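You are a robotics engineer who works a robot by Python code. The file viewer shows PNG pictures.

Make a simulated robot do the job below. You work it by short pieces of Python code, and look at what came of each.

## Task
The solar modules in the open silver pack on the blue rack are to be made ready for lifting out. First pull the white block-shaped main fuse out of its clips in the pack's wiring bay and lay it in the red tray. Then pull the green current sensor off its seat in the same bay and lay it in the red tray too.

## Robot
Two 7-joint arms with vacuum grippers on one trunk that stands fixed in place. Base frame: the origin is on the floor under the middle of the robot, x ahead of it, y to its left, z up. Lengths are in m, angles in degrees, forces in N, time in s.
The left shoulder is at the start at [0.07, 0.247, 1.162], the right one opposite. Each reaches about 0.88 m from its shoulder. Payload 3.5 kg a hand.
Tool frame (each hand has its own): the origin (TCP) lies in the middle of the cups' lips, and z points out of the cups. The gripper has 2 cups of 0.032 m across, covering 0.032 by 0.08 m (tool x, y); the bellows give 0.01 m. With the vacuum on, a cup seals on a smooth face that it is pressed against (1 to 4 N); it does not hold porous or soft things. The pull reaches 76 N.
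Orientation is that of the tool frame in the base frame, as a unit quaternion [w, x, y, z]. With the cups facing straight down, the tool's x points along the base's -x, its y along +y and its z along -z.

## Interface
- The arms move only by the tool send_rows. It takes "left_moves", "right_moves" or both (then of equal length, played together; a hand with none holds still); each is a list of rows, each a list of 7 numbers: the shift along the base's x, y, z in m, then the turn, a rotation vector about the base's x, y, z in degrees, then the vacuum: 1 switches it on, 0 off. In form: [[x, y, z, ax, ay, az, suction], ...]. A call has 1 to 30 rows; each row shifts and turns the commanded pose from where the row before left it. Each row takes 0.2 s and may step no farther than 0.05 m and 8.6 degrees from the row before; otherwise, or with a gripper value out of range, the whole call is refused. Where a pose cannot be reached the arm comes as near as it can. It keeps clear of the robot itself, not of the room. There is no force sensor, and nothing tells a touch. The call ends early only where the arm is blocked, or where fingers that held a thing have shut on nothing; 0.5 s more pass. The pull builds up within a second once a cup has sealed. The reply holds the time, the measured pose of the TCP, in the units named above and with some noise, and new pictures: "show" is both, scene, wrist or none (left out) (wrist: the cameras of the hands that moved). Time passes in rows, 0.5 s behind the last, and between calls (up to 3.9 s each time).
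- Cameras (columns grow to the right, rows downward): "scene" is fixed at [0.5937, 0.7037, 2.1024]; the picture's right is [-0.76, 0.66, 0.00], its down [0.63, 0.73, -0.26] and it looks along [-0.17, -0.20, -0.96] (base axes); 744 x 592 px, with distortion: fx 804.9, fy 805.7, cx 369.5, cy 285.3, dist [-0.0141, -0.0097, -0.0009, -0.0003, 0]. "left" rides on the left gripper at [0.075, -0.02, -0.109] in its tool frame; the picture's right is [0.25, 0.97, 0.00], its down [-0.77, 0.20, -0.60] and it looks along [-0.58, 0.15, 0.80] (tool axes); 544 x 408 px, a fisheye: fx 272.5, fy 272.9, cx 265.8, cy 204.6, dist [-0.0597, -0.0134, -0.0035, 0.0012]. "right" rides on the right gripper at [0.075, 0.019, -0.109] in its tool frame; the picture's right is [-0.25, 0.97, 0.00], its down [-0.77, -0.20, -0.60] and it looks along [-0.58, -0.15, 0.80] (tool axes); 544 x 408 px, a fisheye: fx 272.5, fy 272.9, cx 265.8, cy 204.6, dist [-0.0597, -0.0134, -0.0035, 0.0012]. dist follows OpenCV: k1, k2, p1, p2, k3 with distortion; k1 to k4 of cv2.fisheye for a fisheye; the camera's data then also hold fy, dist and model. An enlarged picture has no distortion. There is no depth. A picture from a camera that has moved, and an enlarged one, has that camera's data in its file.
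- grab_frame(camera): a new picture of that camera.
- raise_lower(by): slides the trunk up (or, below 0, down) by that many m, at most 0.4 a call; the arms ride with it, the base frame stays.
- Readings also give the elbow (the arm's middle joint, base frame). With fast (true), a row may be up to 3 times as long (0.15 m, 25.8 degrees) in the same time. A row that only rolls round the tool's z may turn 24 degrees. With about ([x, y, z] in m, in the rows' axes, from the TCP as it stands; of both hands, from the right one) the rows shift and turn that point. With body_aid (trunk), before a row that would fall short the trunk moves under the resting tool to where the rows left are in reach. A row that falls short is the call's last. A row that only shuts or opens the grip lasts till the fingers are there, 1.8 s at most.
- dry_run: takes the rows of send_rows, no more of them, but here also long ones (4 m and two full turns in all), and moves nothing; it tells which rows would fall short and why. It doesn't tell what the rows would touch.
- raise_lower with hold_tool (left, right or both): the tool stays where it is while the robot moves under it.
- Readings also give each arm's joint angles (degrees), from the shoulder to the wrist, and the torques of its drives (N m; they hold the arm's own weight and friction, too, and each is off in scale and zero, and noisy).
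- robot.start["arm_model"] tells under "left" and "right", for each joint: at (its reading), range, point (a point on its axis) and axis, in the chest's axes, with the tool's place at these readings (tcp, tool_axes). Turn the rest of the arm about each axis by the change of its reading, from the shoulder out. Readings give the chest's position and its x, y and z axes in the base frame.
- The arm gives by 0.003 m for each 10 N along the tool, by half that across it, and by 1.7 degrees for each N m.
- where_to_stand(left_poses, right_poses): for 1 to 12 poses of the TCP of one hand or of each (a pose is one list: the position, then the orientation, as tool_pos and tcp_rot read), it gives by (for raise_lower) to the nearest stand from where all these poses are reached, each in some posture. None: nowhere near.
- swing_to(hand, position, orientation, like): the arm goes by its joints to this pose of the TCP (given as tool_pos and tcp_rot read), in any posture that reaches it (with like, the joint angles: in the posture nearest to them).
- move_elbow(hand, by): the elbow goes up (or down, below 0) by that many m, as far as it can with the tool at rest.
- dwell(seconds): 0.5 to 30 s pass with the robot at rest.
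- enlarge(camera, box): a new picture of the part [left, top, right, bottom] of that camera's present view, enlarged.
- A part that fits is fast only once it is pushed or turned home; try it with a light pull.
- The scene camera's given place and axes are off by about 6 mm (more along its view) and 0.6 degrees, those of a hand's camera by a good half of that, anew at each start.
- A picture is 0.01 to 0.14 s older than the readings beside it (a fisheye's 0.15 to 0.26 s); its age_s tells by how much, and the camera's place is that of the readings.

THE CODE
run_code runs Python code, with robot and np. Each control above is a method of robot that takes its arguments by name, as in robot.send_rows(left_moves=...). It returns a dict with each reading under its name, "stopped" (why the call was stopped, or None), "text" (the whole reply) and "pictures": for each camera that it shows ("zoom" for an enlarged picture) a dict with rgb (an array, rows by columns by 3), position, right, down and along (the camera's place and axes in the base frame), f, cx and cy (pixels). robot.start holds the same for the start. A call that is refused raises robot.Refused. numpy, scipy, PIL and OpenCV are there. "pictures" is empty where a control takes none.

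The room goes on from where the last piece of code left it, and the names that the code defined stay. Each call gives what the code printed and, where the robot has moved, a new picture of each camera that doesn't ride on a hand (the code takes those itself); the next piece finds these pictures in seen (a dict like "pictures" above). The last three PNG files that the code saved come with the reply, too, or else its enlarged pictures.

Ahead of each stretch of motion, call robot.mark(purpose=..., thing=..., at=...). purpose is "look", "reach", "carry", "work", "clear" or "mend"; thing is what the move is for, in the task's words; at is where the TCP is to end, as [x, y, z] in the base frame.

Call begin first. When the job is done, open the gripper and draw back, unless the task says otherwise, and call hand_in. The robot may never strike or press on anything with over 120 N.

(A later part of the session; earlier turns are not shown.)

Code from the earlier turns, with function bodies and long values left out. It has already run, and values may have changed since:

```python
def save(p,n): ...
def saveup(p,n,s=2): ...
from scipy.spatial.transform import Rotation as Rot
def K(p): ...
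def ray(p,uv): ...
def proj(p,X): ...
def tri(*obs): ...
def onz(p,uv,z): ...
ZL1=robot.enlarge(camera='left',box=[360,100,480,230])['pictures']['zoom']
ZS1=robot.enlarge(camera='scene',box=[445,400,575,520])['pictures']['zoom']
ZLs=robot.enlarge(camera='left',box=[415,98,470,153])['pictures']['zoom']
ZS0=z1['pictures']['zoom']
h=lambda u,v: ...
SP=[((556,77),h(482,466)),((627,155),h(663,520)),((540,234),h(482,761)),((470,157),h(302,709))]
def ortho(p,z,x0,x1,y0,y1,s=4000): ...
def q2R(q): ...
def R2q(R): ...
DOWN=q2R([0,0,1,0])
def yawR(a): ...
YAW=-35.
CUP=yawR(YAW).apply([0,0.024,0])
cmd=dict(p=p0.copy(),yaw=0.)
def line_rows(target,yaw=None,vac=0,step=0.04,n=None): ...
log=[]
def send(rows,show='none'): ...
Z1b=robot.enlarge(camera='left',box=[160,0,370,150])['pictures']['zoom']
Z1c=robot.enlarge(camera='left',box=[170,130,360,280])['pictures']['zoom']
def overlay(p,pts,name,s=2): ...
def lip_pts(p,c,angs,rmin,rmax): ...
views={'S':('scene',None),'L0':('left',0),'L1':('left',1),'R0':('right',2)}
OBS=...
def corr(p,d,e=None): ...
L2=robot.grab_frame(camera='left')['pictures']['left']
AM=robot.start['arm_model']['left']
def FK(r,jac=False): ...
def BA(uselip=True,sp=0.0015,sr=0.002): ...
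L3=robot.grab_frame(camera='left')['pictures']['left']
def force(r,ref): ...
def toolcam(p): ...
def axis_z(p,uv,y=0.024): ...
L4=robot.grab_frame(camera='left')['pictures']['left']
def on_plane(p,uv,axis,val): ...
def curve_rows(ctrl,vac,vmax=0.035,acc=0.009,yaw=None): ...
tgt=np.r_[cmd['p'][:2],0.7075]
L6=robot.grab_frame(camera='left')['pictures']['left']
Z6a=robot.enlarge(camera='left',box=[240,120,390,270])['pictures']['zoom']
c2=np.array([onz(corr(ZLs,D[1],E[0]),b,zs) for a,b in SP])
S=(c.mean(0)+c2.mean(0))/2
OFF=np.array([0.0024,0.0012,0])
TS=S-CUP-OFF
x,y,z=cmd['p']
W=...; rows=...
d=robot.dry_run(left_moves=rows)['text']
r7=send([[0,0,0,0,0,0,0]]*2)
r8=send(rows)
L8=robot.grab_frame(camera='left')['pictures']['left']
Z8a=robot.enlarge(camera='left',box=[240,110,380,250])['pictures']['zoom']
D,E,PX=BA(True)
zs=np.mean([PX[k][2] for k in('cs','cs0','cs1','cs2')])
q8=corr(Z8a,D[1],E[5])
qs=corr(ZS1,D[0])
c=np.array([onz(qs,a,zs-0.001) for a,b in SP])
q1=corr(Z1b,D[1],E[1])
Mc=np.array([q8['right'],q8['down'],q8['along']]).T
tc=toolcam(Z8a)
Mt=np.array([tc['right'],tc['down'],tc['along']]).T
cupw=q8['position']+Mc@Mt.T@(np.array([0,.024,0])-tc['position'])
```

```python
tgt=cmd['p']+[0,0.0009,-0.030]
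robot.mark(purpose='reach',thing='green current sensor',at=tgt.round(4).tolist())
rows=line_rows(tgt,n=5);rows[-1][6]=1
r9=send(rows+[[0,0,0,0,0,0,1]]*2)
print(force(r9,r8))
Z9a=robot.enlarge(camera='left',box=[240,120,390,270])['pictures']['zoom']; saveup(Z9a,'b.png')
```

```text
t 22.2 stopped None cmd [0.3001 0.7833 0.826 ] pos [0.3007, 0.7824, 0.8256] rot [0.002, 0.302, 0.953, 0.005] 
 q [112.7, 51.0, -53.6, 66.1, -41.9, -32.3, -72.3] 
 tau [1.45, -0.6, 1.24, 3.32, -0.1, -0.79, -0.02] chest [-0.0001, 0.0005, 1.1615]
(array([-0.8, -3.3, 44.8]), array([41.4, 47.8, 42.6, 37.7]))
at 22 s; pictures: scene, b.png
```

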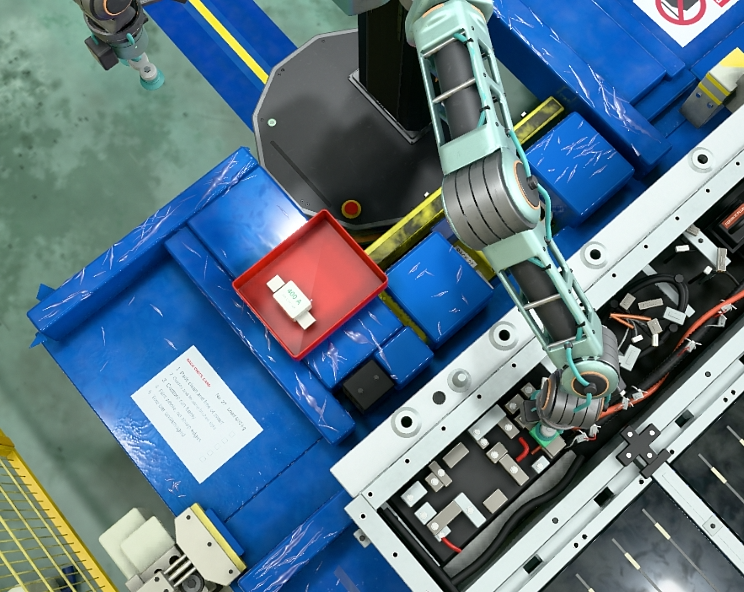

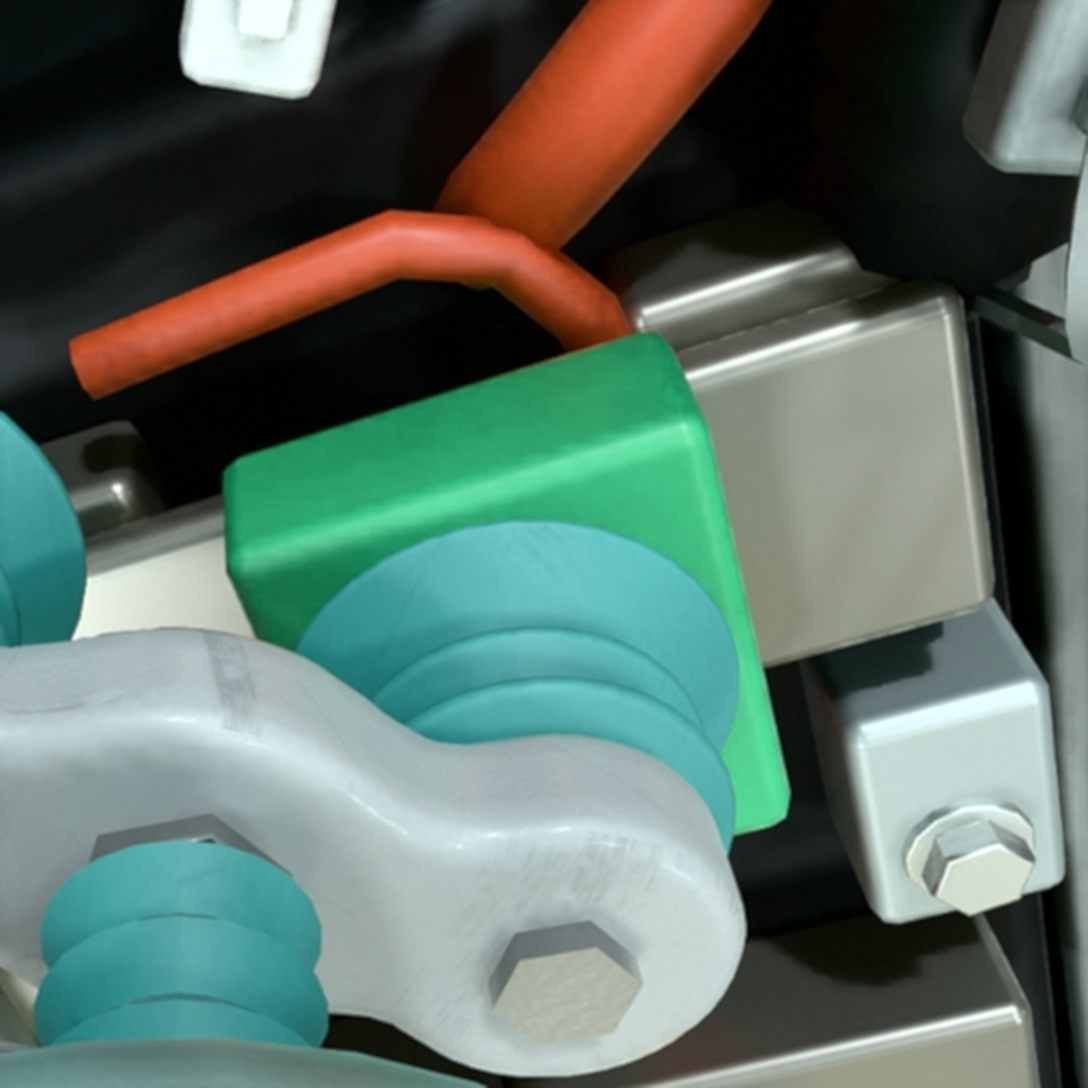

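```python
tgt=cmd['p']+[0,0,0.035]
robot.mark(purpose='work',thing='green current sensor',at=tgt.round(4).tolist())
r10=send([[0,0,dz,0,0,0,1] for dz in(0.002,0.003,0.004,0.004,0.004,0.005,0.006,0.007)])
print(force(r10,r8))
Z10=robot.enlarge(camera='left',box=[240,110,400,270])['pictures']['zoom']; saveup(Z10,'b.png')
L10=robot.grab_frame(camera='left')['pictures']['left'];saveup(L10,'a.png')
S10=robot.enlarge(camera='scene',box=[490,370,610,490])['pictures']['zoom'];save(S10,'c.png')
```

```text
t 25.0 stopped None cmd [0.3001 0.7833 0.861 ] pos [0.3014, 0.7826, 0.8599] rot [0.0, 0.302, 0.953, -0.002] 
 q [117.9, 49.4, -58.2, 67.2, -43.8, -35.5, -71.7] 
 tau [10.74, -11.23, -4.04, -4.42, 0.07, -0.03, -0.03] chest [-0.0001, 0.0008, 1.1615]
(array([-0.5,  0.2,  1.5]), array([ 3.3, -1.5,  2.8,  1. ]))
at 25 s; pictures: scene, b.png, a.png, c.png
```

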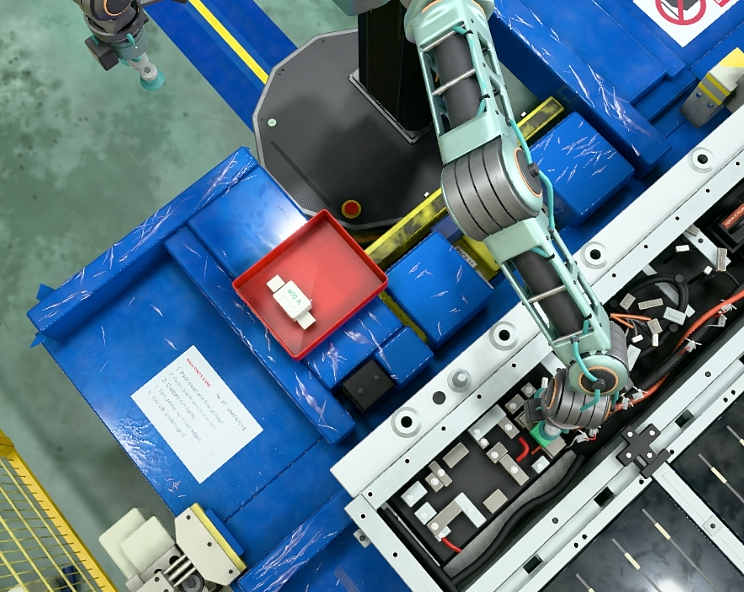

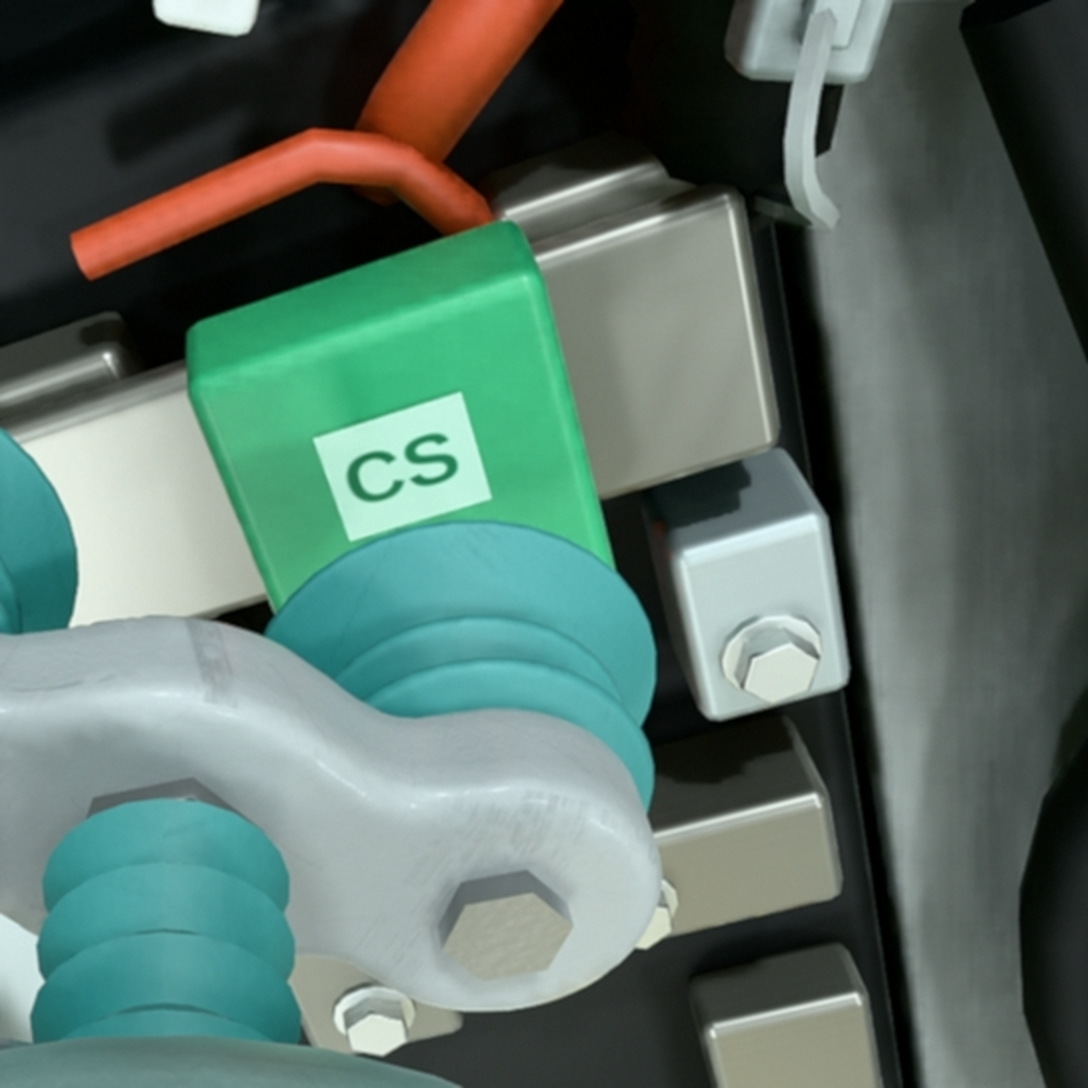

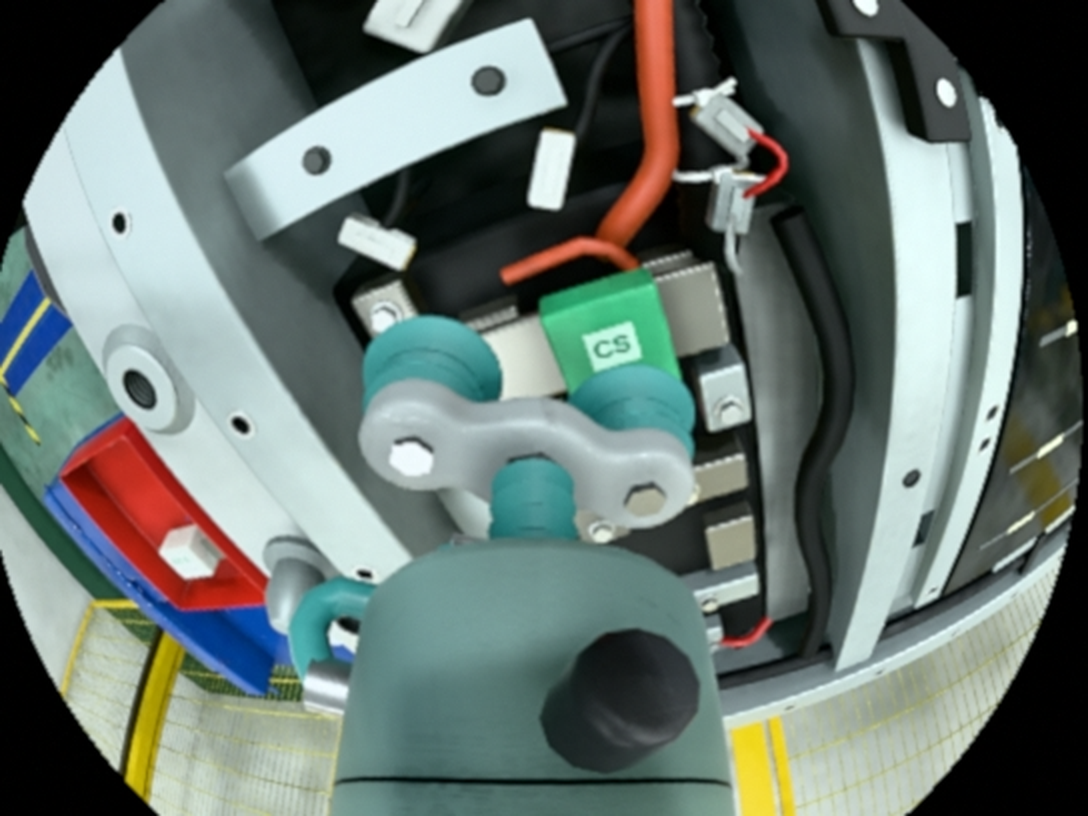

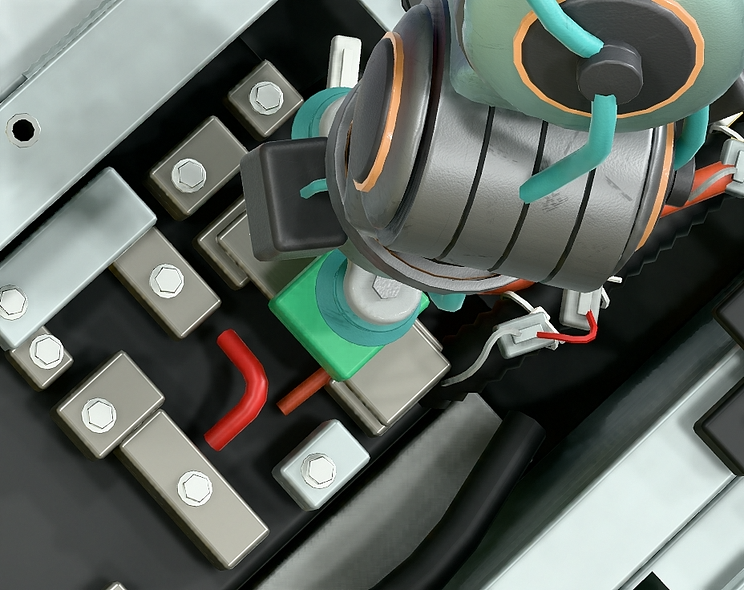

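```python
tc=toolcam(Z9a);print(axis_z(Z9a,h(567,997)))
Rt=yawR(YAW)
zl=-0.0052
lp=lip_pts(Z9a,h(520,680),np.arange(0,160,8),60,125)
for nm,uv in[('left edge',(228,572)),('left edge',(255,636)),('right edge',(706,420)),('right edge',(790,795)),('near',(460,490)),('far',(750,830)),('lip top',(520,521)),('lip right',(738,670)),('lip left',(298,650))]:
    print(nm,Rt.apply(onz(tc,h(*uv),zl)-[0,.024,0]).round(4))
for r in log: print(r['time_s'],r['left_tool_pos'],FK(r).round(4),(q2R(r['left_tcp_rot'])*yawR(YAW).inv()).as_rotvec(degrees=True).round(2),r['left_joint torques'])
print(r10['text'])
saveup(robot.enlarge(camera='left',box=[200,100,300,200])['pictures']['zoom'],'a.png')
saveup(robot.enlarge(camera='left',box=[290,100,390,200])['pictures']['zoom'],'b.png')
```

```text
[-0.0001  0.0238 -0.0326]
left edge [-0.0177 -0.015   0.0052]
left edge [-0.0119 -0.015   0.0052]
right edge [-0.0185  0.0177  0.0052]
right edge [0.0162 0.0179 0.0052]
near [-0.0187  0.0016  0.0052]
far [0.0188 0.0145 0.0052]
lip top [-0.0149  0.0047  0.0052]
lip right [0.0028 0.0162 0.0052]
lip left [-0.0096 -0.0125  0.0052]
2.8 [0.4278, 0.7629, 0.9009] [0.427  0.762  0.9012] [-0.07  0.14 -0.28] [13.96, -8.99, -2.59, -5.05, -0.06, -0.02, -0.05]
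4.0 [0.4277, 0.7667, 0.8473] [0.4282 0.7655 0.8473] [-0.07  0.14 -0.28] [14.81, -6.07, -2.51, -4.94, 0.0, 0.03, -0.05]
5.5 [0.4285, 0.7645, 0.8275] [0.4294 0.7642 0.8285] [ 0.37 -0.72 -0.28] [-0.22, -1.61, 1.1, 2.75, -0.06, 0.12, 0.08]
8.7 [0.4273, 0.7643, 0.8651] [0.4272 0.7645 0.8644] [ 0.18 -0.18 -0.17] [1.34, -1.15, 0.2, 4.11, -0.63, -1.04, 0.04]
13.9 [0.4557, 0.3287, 0.7384] [0.4563 0.3292 0.7378] [ 0.18  0.18 -0.17] [5.58, 0.31, 2.94, 1.37, -1.1, -0.68, -0.09]
15.2 [0.4541, 0.3265, 0.7121] [0.4535 0.3276 0.7122] [ 0.66 -0.57 -0.17] [-0.55, 0.77, 3.55, -0.58, -0.23, -0.12, 0.02]
16.4 [0.4536, 0.3269, 0.7079] [0.4549 0.3289 0.7081] [-0.11  0.03 -0.28] [18.49, 0.3, -3.92, -1.5, -0.11, 0.09, -0.02]
20.3 [0.3019, 0.7806, 0.8556] [0.3004 0.7829 0.8564] [-0.07  0.14 -0.28] [11.56, -10.85, -4.41, -4.63, 0.06, 0.08, -0.12]
22.2 [0.3007, 0.7824, 0.8256] [0.3002 0.7827 0.826 ] [ 0.48 -0.39 -0.17] [1.45, -0.6, 1.24, 3.32, -0.1, -0.79, -0.02]
25.0 [0.3014, 0.7826, 0.8599] [0.302  0.783  0.8602] [-0.22  0.07 -0.17] [10.74, -11.23, -4.04, -4.42, 0.07, -0.03, -0.03]
time_s: 25.0
left_tool_pos: [0.3014, 0.7826, 0.8599]
left_tcp_rot: [0.0, 0.302, 0.953, -0.002]
left_joint angles: [117.9, 49.4, -58.2, 67.2, -43.8, -35.5, -71.7]
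left_joint torques: [10.74, -11.23, -4.04, -4.42, 0.07, -0.03, -0.03]
left_elbow: [0.2627, 0.5351, 1.2481]
right_tool_pos: [0.4535, 0.0665, 1.1195]
right_tcp_rot: [0.0, 0.0, 1.0, 0.0]
right_joint angles: [139.6, -6.7, 65.3, 88.7, 58.7, -49.8, 8.6]
right_joint torques: [17.14, 8.06, 4.44, -9.49, -0.03, 0.09, -0.05]
right_elbow: [0.3075, -0.1772, 1.4211]
left joints allow a turn about the tool's z of: [130.0, -320.0]
trunk travel left (down, up): [-0.658, 0.182]
chest position: [-0.0001, 0.0008, 1.1615]
chest axes: [[1.0, 0.0, -0.0001], [0.0, 1.0, 0.0], [0.0001, 0.0, 1.0]]
at 25 s; pictures: a.png, b.png
```

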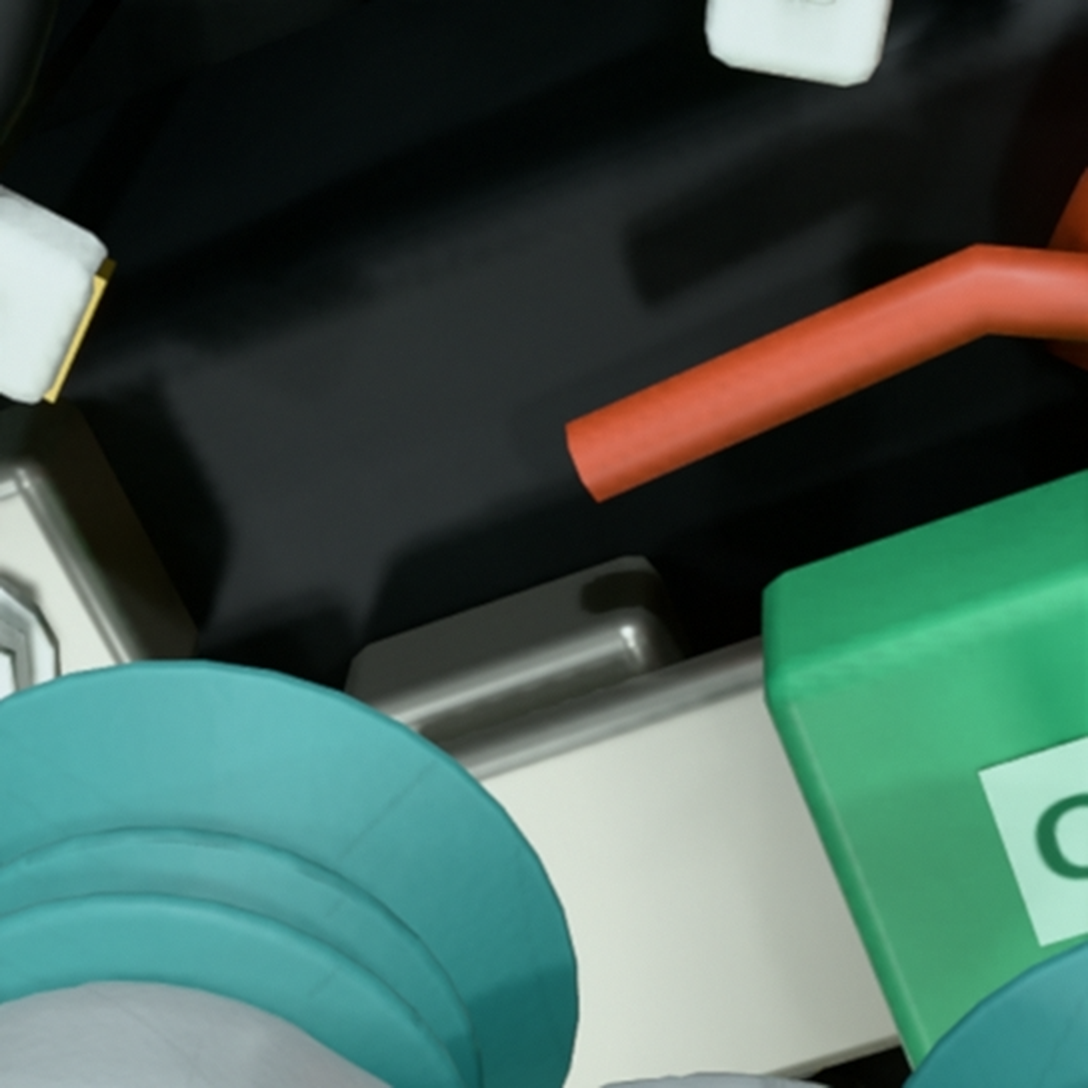

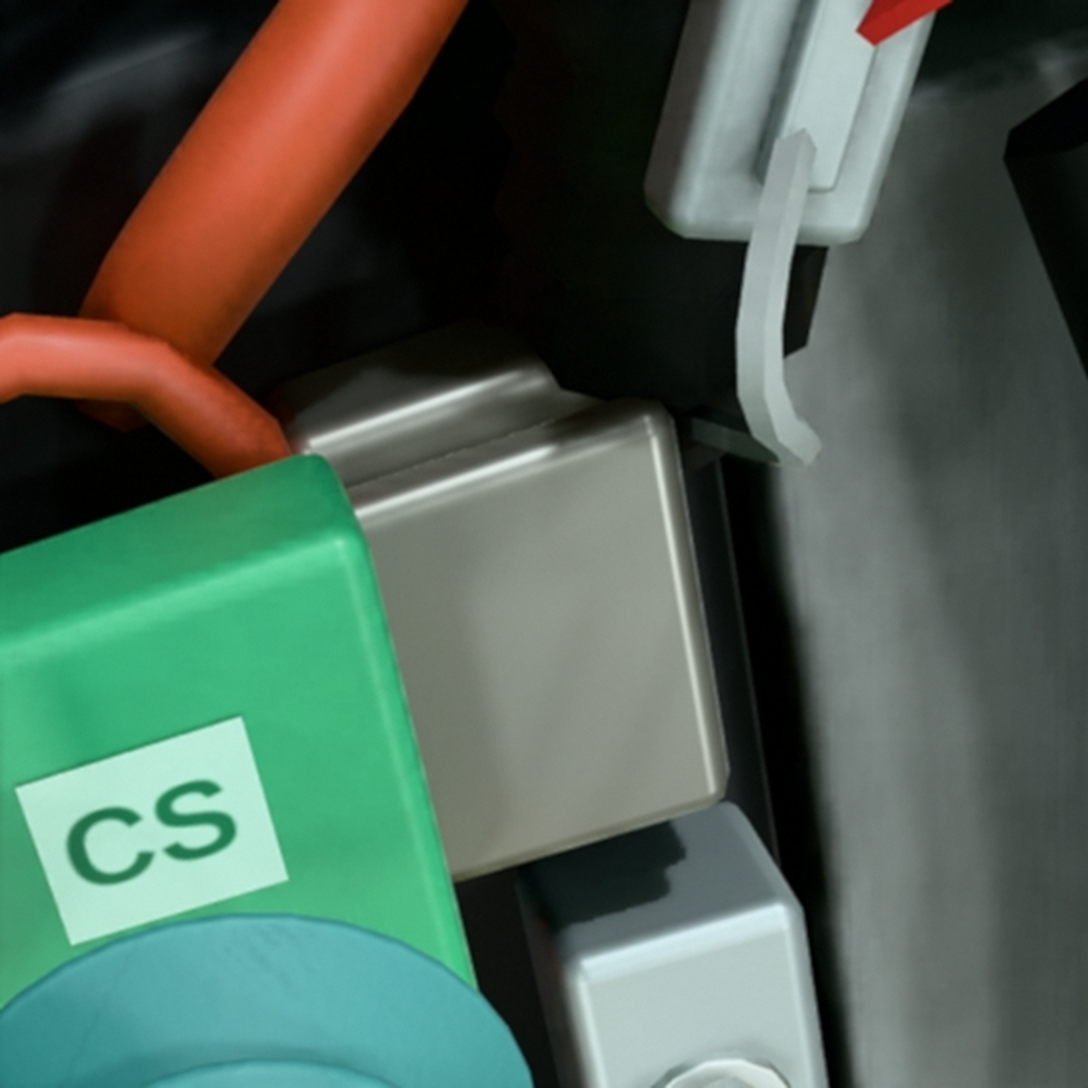

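```python
tgt=cmd['p']+[0,0.0014,-0.034]
robot.mark(purpose='mend',thing='green current sensor',at=tgt.round(4).tolist())
rows=line_rows(tgt,n=5);rows[-1][6]=1
r11=send(rows+[[0,0,0,0,0,0,1]]*3)
print(force(r11,r10))
def look(n='b.png'):
    z=robot.enlarge(camera='left',box=[170,110,390,290])['pictures']['zoom']; saveup(z,n);return z
Z11=look()
Z11a=robot.enlarge(camera='left',box=[240,120,390,270])['pictures']['zoom']; saveup(Z11a,'a.png')
```

```text
t 26.7 stopped None cmd [0.3001 0.7847 0.827 ] pos [0.3004, 0.7849, 0.8274] rot [0.004, 0.302, 0.953, 0.01] 
 q [112.9, 51.2, -53.8, 65.9, -42.0, -31.8, -72.3] 
 tau [0.97, -0.65, 1.24, 3.29, -0.06, -0.86, 0.0] chest [-0.0002, 0.0005, 1.1615]
(array([-0.7, -4.1, 43.9]), array([39.9, 48.7, 40.2, 36.2]))
at 27 s; pictures: scene, b.png, a.png
```

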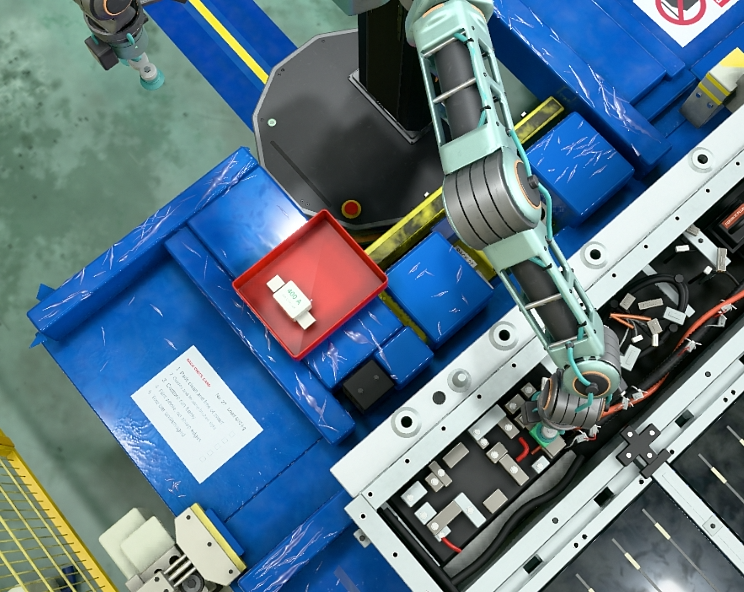

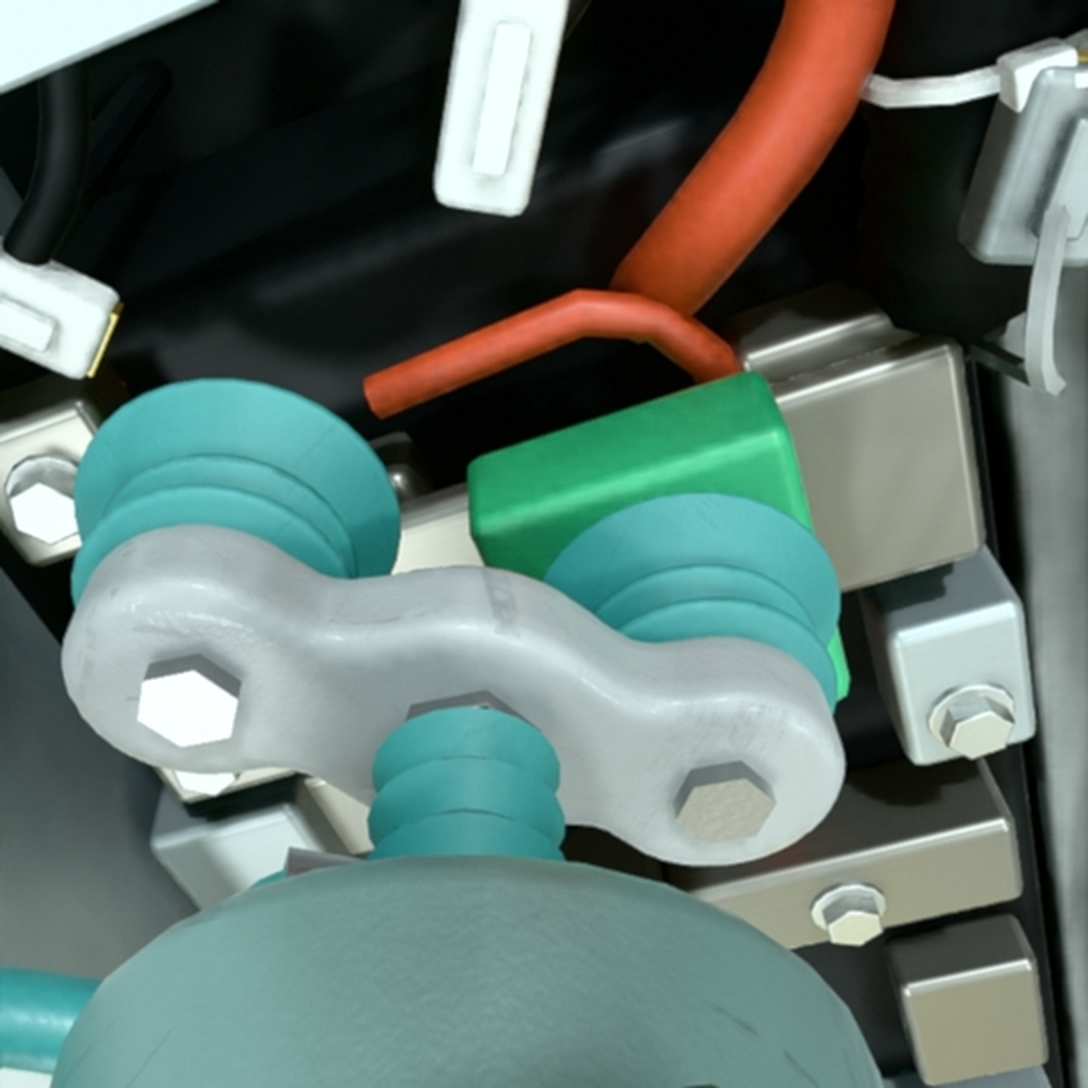

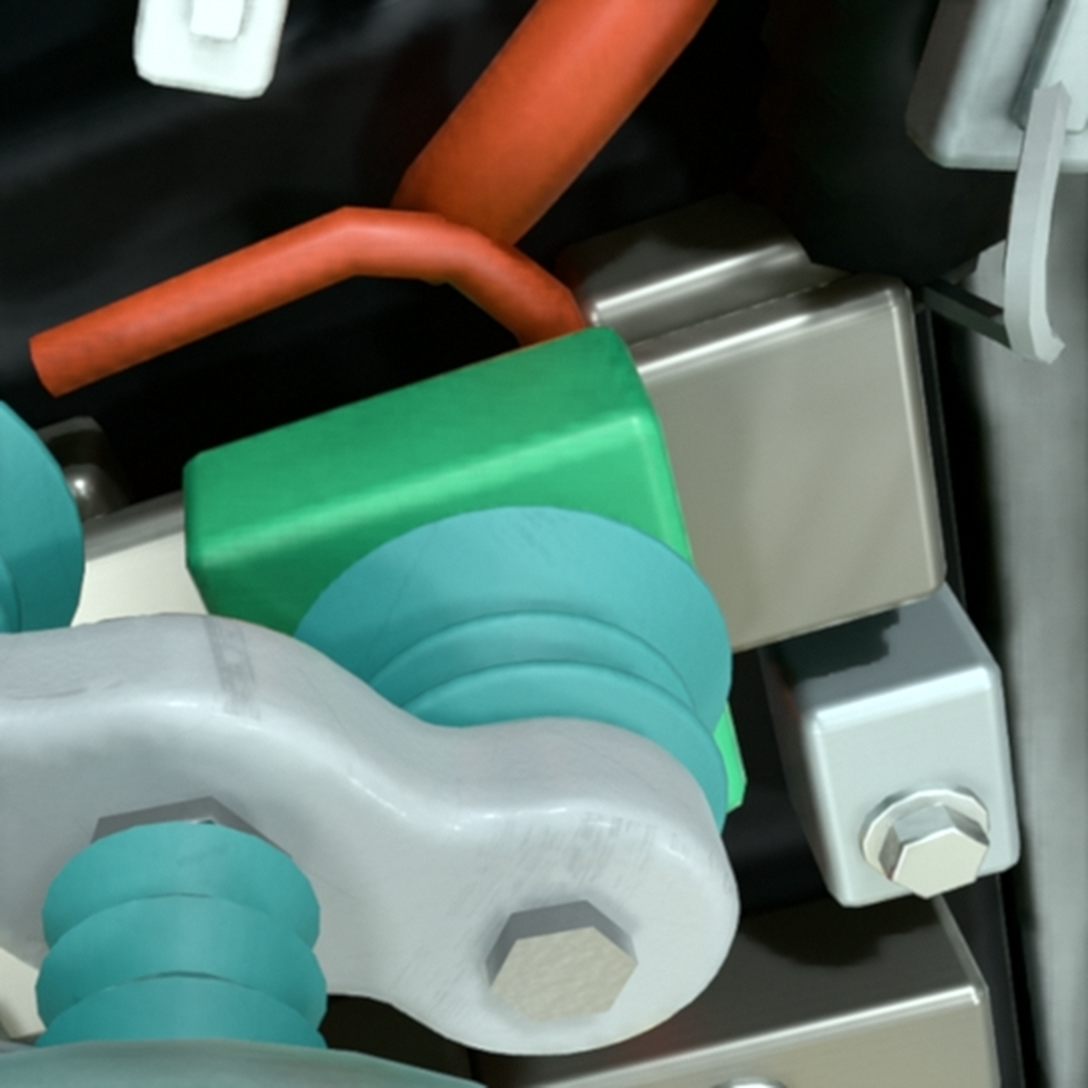

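```python
robot.mark(purpose='work',thing='green current sensor',at=(cmd['p']+[0,0,0.03]).round(4).tolist())
r12=send([[0,0,dz,0,0,0,1] for dz in(0.002,0.002,0.0015,0.001,0.0005)])
print(force(r12,r10),FK(r12))
Z12=look()
```

```text
t 27.8 stopped None cmd [0.3001 0.7847 0.834 ] pos [0.3014, 0.7854, 0.8281] rot [0.004, 0.301, 0.954, 0.009] 
 q [113.4, 50.8, -54.4, 66.4, -42.1, -31.8, -72.3] 
 tau [4.0, -2.45, 0.1, 0.46, -0.26, -0.65, 0.02] chest [0.0001, 0.0023, 1.1608]
(array([-1.2, -4.7, 33.5]), array([27.5, 39.7, 31. , 22.9])) [0.30106942 0.78664175 0.82969492]
at 28 s; pictures: scene, b.png
```

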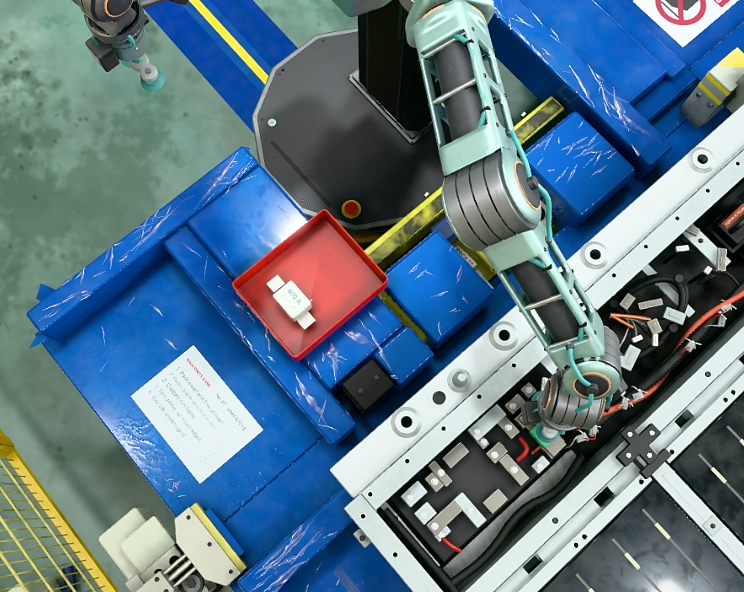

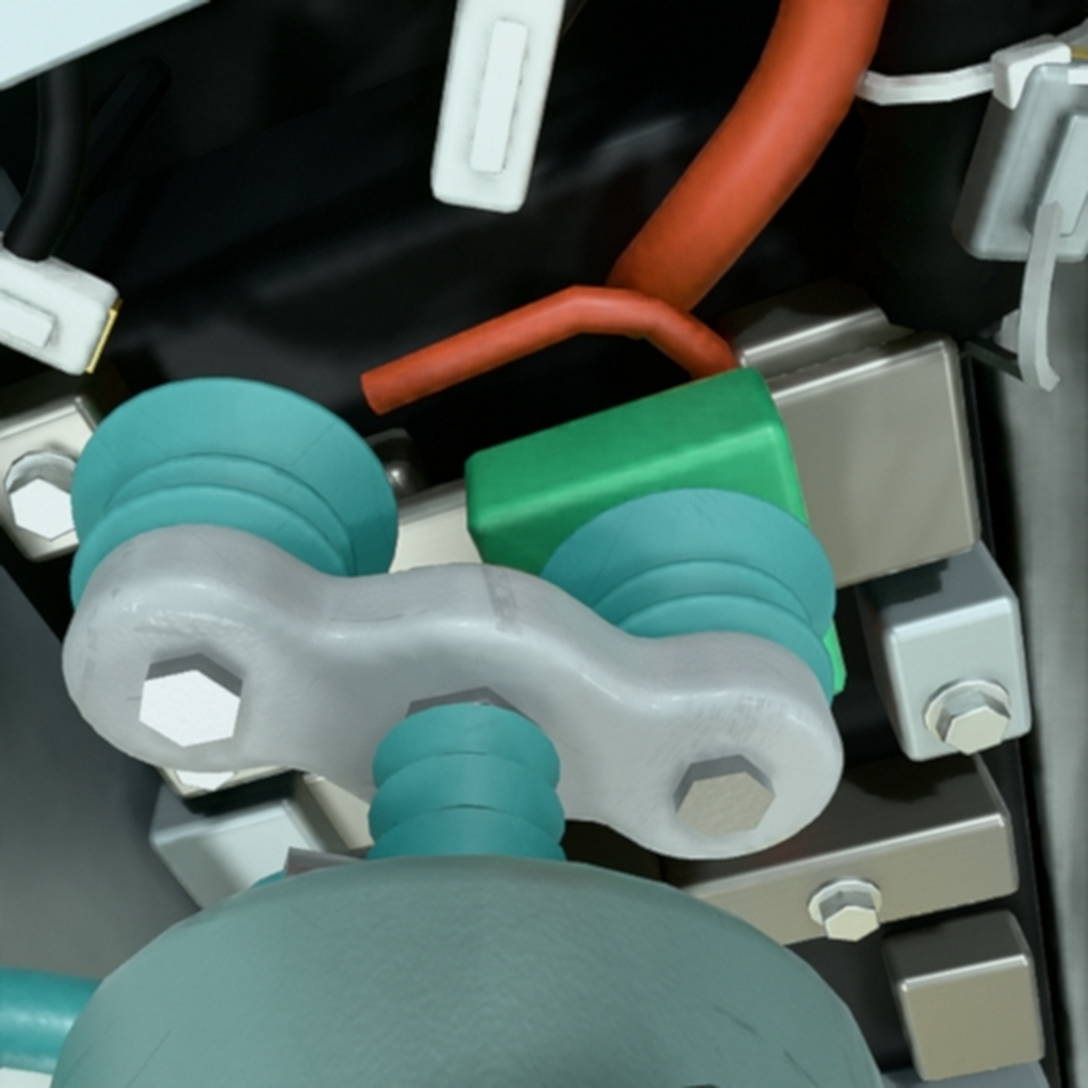

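```python
r13=send([[0,0,0.001,0,0,0,1]]*4)
print(force(r13,r10),FK(r13))
Z13=look()
```

```text
t 28.8 stopped None cmd [0.3001 0.7847 0.838 ] pos [0.3003, 0.7852, 0.8317] rot [0.004, 0.301, 0.954, 0.009] 
 q [113.9, 50.5, -55.0, 66.9, -42.3, -31.7, -72.4] 
 tau [6.56, -5.06, -1.4, -0.63, -0.05, -0.42, 0.08] chest [0.0012, 0.0031, 1.1606]
(array([ 0. , -2.1, 21.4]), array([17.1, 27.3, 19.5, 17.8])) [0.30180942 0.7868039  0.8323542 ]
at 29 s; pictures: scene, b.png
```

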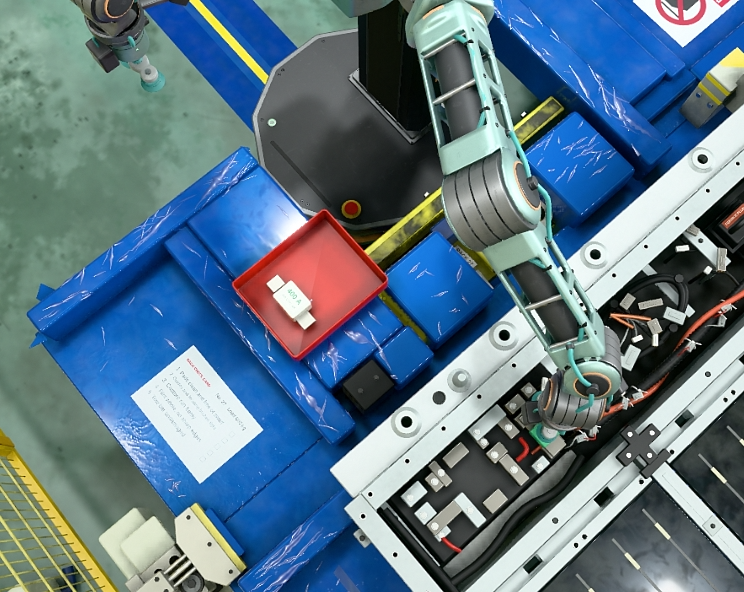

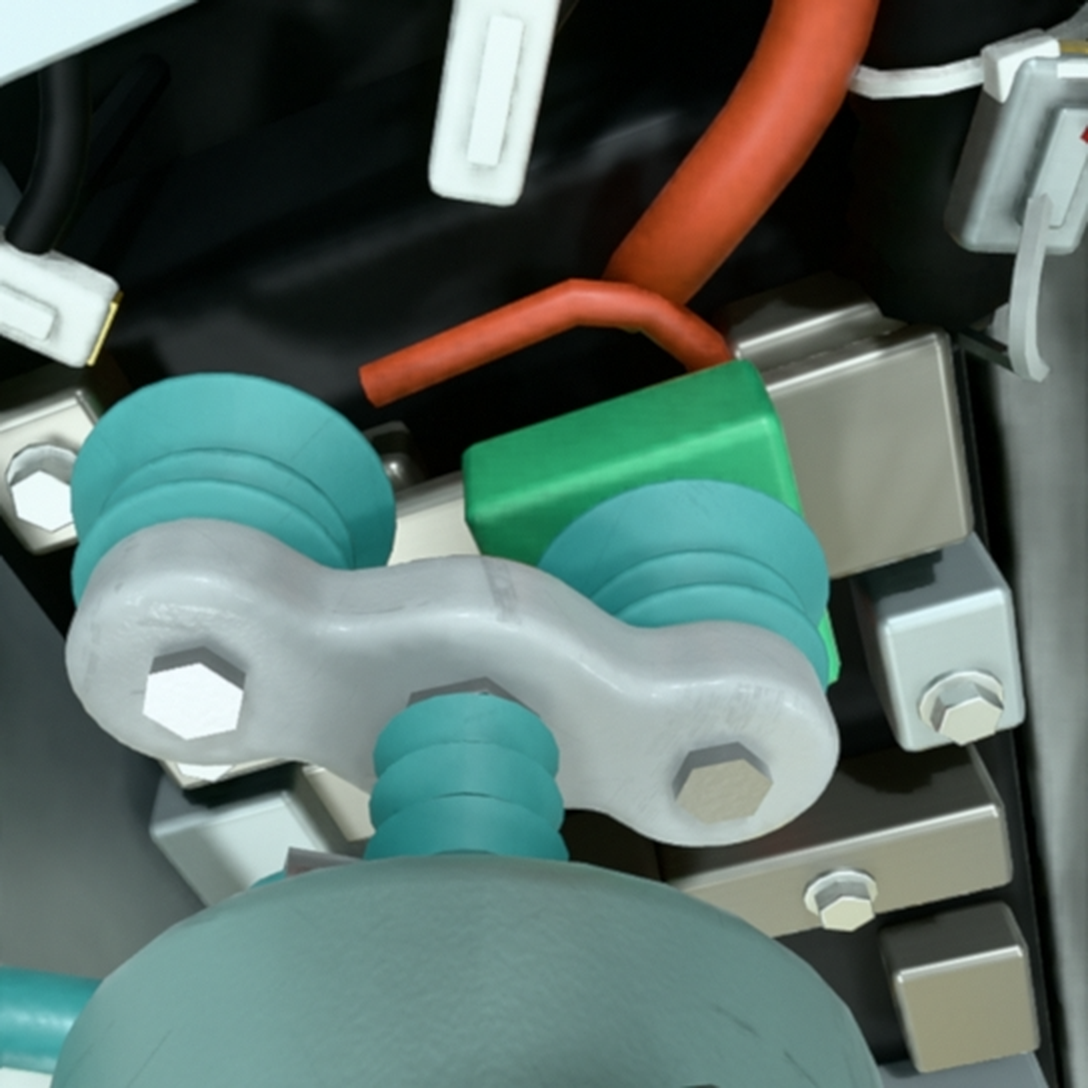

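```python
def bar(p,a,b):
    A=axis_z(p,h(*a),-.024);B=axis_z(p,h(*b),.024)
    tc=toolcam(p);A=on_plane(tc,h(*a),0,0.);B=on_plane(tc,h(*b),0,0.)
    return A,B,'tilt(+y end down)',round(np.degrees(np.arctan2(B[2]-A[2],B[1]-A[1])),2),'mid',((A+B)/2).round(4)
print('free',bar(Z1c,(226,676),(859,797)))
print(11,bar(Z11,(187,708),(725,804)))
print(12,bar(Z12,(189,708),(725,798)))
print(13,bar(Z13,(192,700),(722,785)))
print('fuse pressed',bar(L3,(406,473),(648,521)))
print('fuse lifted',bar(L4,(414,461),(645,491)))
print('fuse set',bar(L6,(412,457),(645,496)))
print('free',bar(L2,(411,457),(645,500)))
def FKR(r):
    R=Rot.identity()
    for a,a0,A in zip(r['left_joint angles'],AM['at'],AM['axis']): R=R*Rot.from_rotvec(np.array(A)/np.linalg.norm(A)*np.radians(a-a0))
    return (R*DOWN*yawR(YAW).inv()).as_rotvec(degrees=True).round(2)
for r in log: print(r['time_s'],FKR(r),(q2R(r['left_tcp_rot'])*yawR(YAW).inv()).as_rotvec(degrees=True).round(2),r['chest axes'][2])
saveup(robot.enlarge(camera='left',box=[265,140,375,240])['pictures']['zoom'],'a.png')
save(robot.enlarge(camera='scene',box=[500,385,600,475])['pictures']['zoom'],'c.png')
```

```text
free (array([ 0.    , -0.0239, -0.0274]), array([ 0.    ,  0.0238, -0.0273]), 'tilt(+y end down)', np.float64(0.12), 'mid', array([ 0.    , -0.    , -0.0274]))
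11 (array([ 0.    , -0.024 , -0.0308]), array([ 0.    ,  0.0239, -0.0301]), 'tilt(+y end down)', np.float64(0.84), 'mid', array([ 0.    , -0.    , -0.0304]))
12 (array([ 0.    , -0.0238, -0.0308]), array([ 0.    ,  0.024 , -0.0294]), 'tilt(+y end down)', np.float64(1.68), 'mid', array([ 0.    ,  0.0001, -0.0301]))
13 (array([ 0.    , -0.0237, -0.0298]), array([ 0.    ,  0.024 , -0.0278]), 'tilt(+y end down)', np.float64(2.4), 'mid', array([ 0.    ,  0.0002, -0.0288]))
fuse pressed (array([ 0.    , -0.0244, -0.0313]), array([ 0.    ,  0.0234, -0.032 ]), 'tilt(+y end down)', np.float64(-0.84), 'mid', array([ 0.    , -0.0005, -0.0316]))
fuse lifted (array([ 0.    , -0.0234, -0.0277]), array([ 0.    ,  0.024 , -0.0235]), 'tilt(+y end down)', np.float64(5.06), 'mid', array([ 0.    ,  0.0003, -0.0256]))
fuse set (array([ 0.    , -0.024 , -0.0267]), array([ 0.    ,  0.0238, -0.025 ]), 'tilt(+y end down)', np.float64(2.04), 'mid', array([ 0.    , -0.0001, -0.0258]))
free (array([ 0.    , -0.0242, -0.0268]), array([ 0.    ,  0.0236, -0.0262]), 'tilt(+y end down)', np.float64(0.72), 'mid', array([ 0.    , -0.0003, -0.0265]))
2.8 [ 0.08  0.18 -0.28] [-0.07  0.14 -0.28] [0.0001, 0.0001, 1.0]
4.0 [-0.04  0.05 -0.22] [-0.07  0.14 -0.28] [0.0002, 0.0004, 1.0]
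5.5 [ 0.37 -0.57 -0.31] [ 0.37 -0.72 -0.28] [-0.0004, -0.0004, 1.0]
8.7 [ 0.37 -0.07 -0.15] [ 0.18 -0.18 -0.17] [0.0003, 0.0005, 1.0]
13.9 [ 0.08  0.18 -0.19] [ 0.18  0.18 -0.17] [0.0003, 0.0002, 1.0]
15.2 [ 0.59 -0.54 -0.18] [ 0.66 -0.57 -0.17] [-0.0013, -0.0013, 1.0]
16.4 [-0.03  0.02 -0.15] [-0.11  0.03 -0.28] [-0.0001, 0.0002, 1.0]
20.3 [-0.1   0.13 -0.1 ] [-0.07  0.14 -0.28] [0.0002, 0.0005, 1.0]
22.2 [ 0.51 -0.24 -0.21] [ 0.48 -0.39 -0.17] [0.0001, -0.0003, 1.0]
25.0 [-0.15  0.11 -0.24] [-0.22  0.07 -0.17] [0.0001, 0.0, 1.0]
26.7 [ 0.93 -0.8  -0.15] [ 0.96 -0.78 -0.17] [0.0, -0.0003, 1.0]
27.8 [ 1.   -0.7  -0.14] [ 0.85 -0.75 -0.02] [0.0006, 0.0015, 1.0]
28.8 [ 1.02 -0.74 -0.19] [ 0.85 -0.75 -0.02] [0.0011, 0.0028, 1.0]
at 29 s; pictures: a.png, c.png
```

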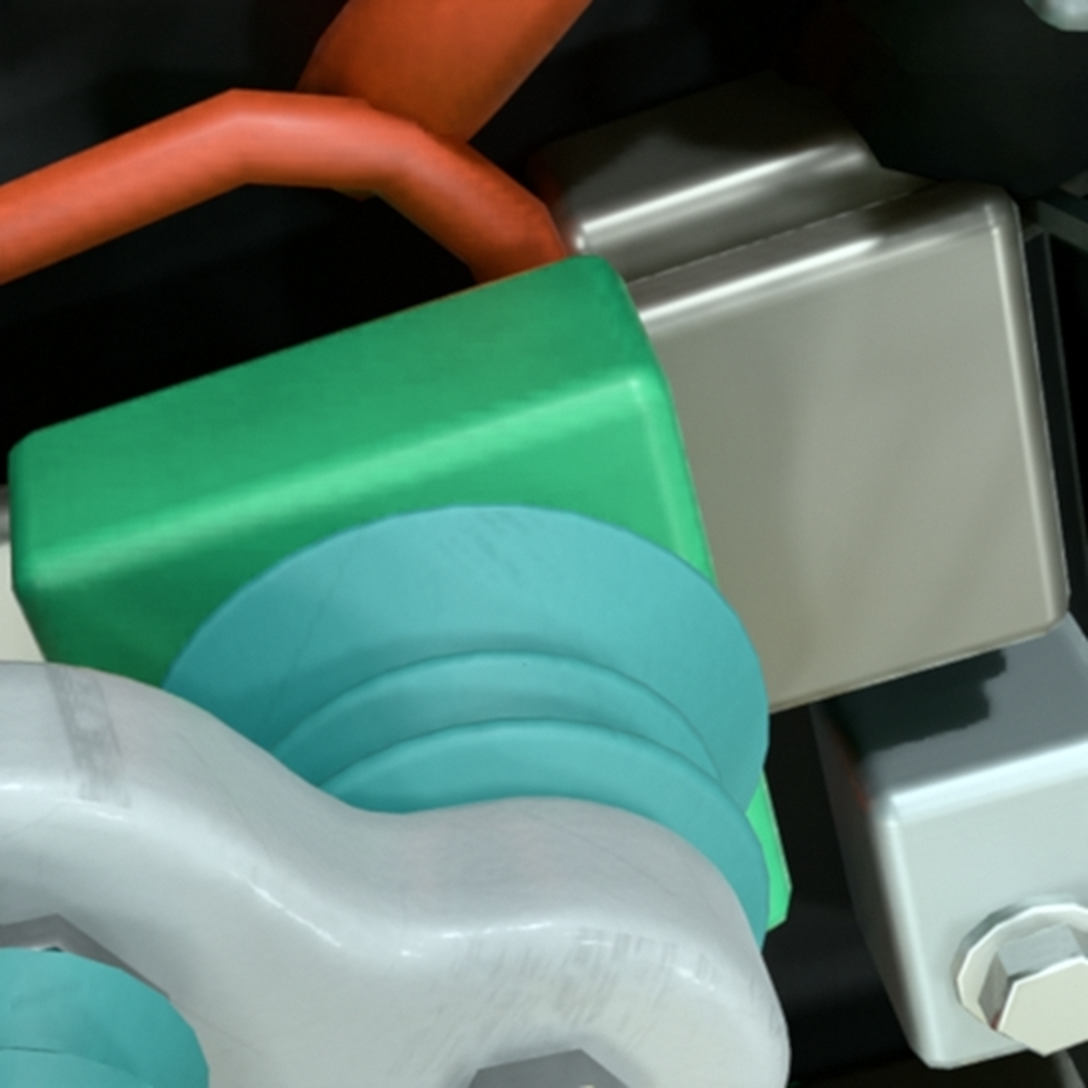

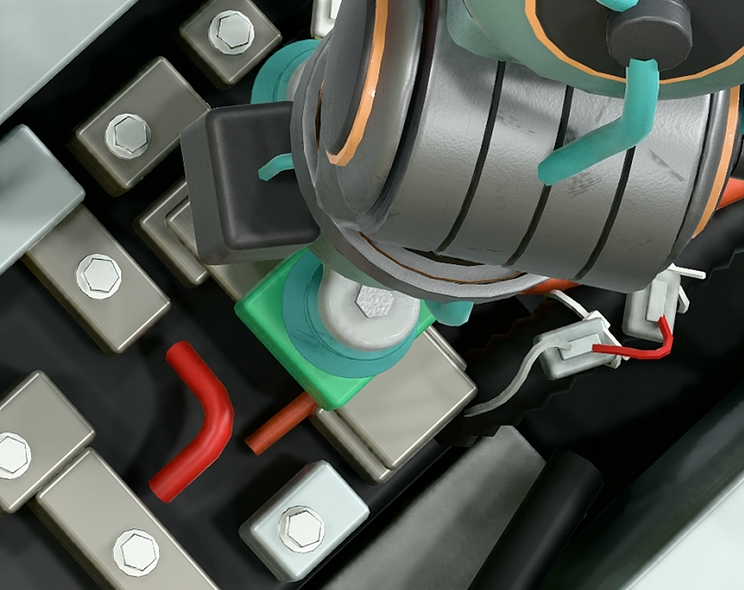

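```python
AX=np.array([CUP[1],-CUP[0],0])/0.024
lean=0.
def pull_rows(dz,da,n):
    return [[0,0,float((dz-0.024*np.radians(da))/n),*map(float,AX*da/n),1]]*n
r14=send(pull_rows(0.003,2.5,4));lean+=2.5
print(force(r14,r10),FK(r14),FKR(r14))
Z14=look()
```

```text
t 29.8 stopped None cmd [0.3001 0.7847 0.84  ] pos [0.3021, 0.7859, 0.8321] rot [0.01, 0.301, 0.953, 0.025] 
 q [114.5, 49.4, -56.2, 69.3, -42.0, -28.4, -73.2] 
 tau [6.53, -5.23, -1.32, -0.62, -0.21, -0.64, -0.04] chest [0.0012, 0.0033, 1.1606]
(array([ 0.2, -1.5, 20.6]), array([17.2, 26. , 18.9, 17.9])) [0.30230166 0.78708324 0.83426086] [ 2.66 -1.98 -0.17]
at 30 s; pictures: scene, b.png
```

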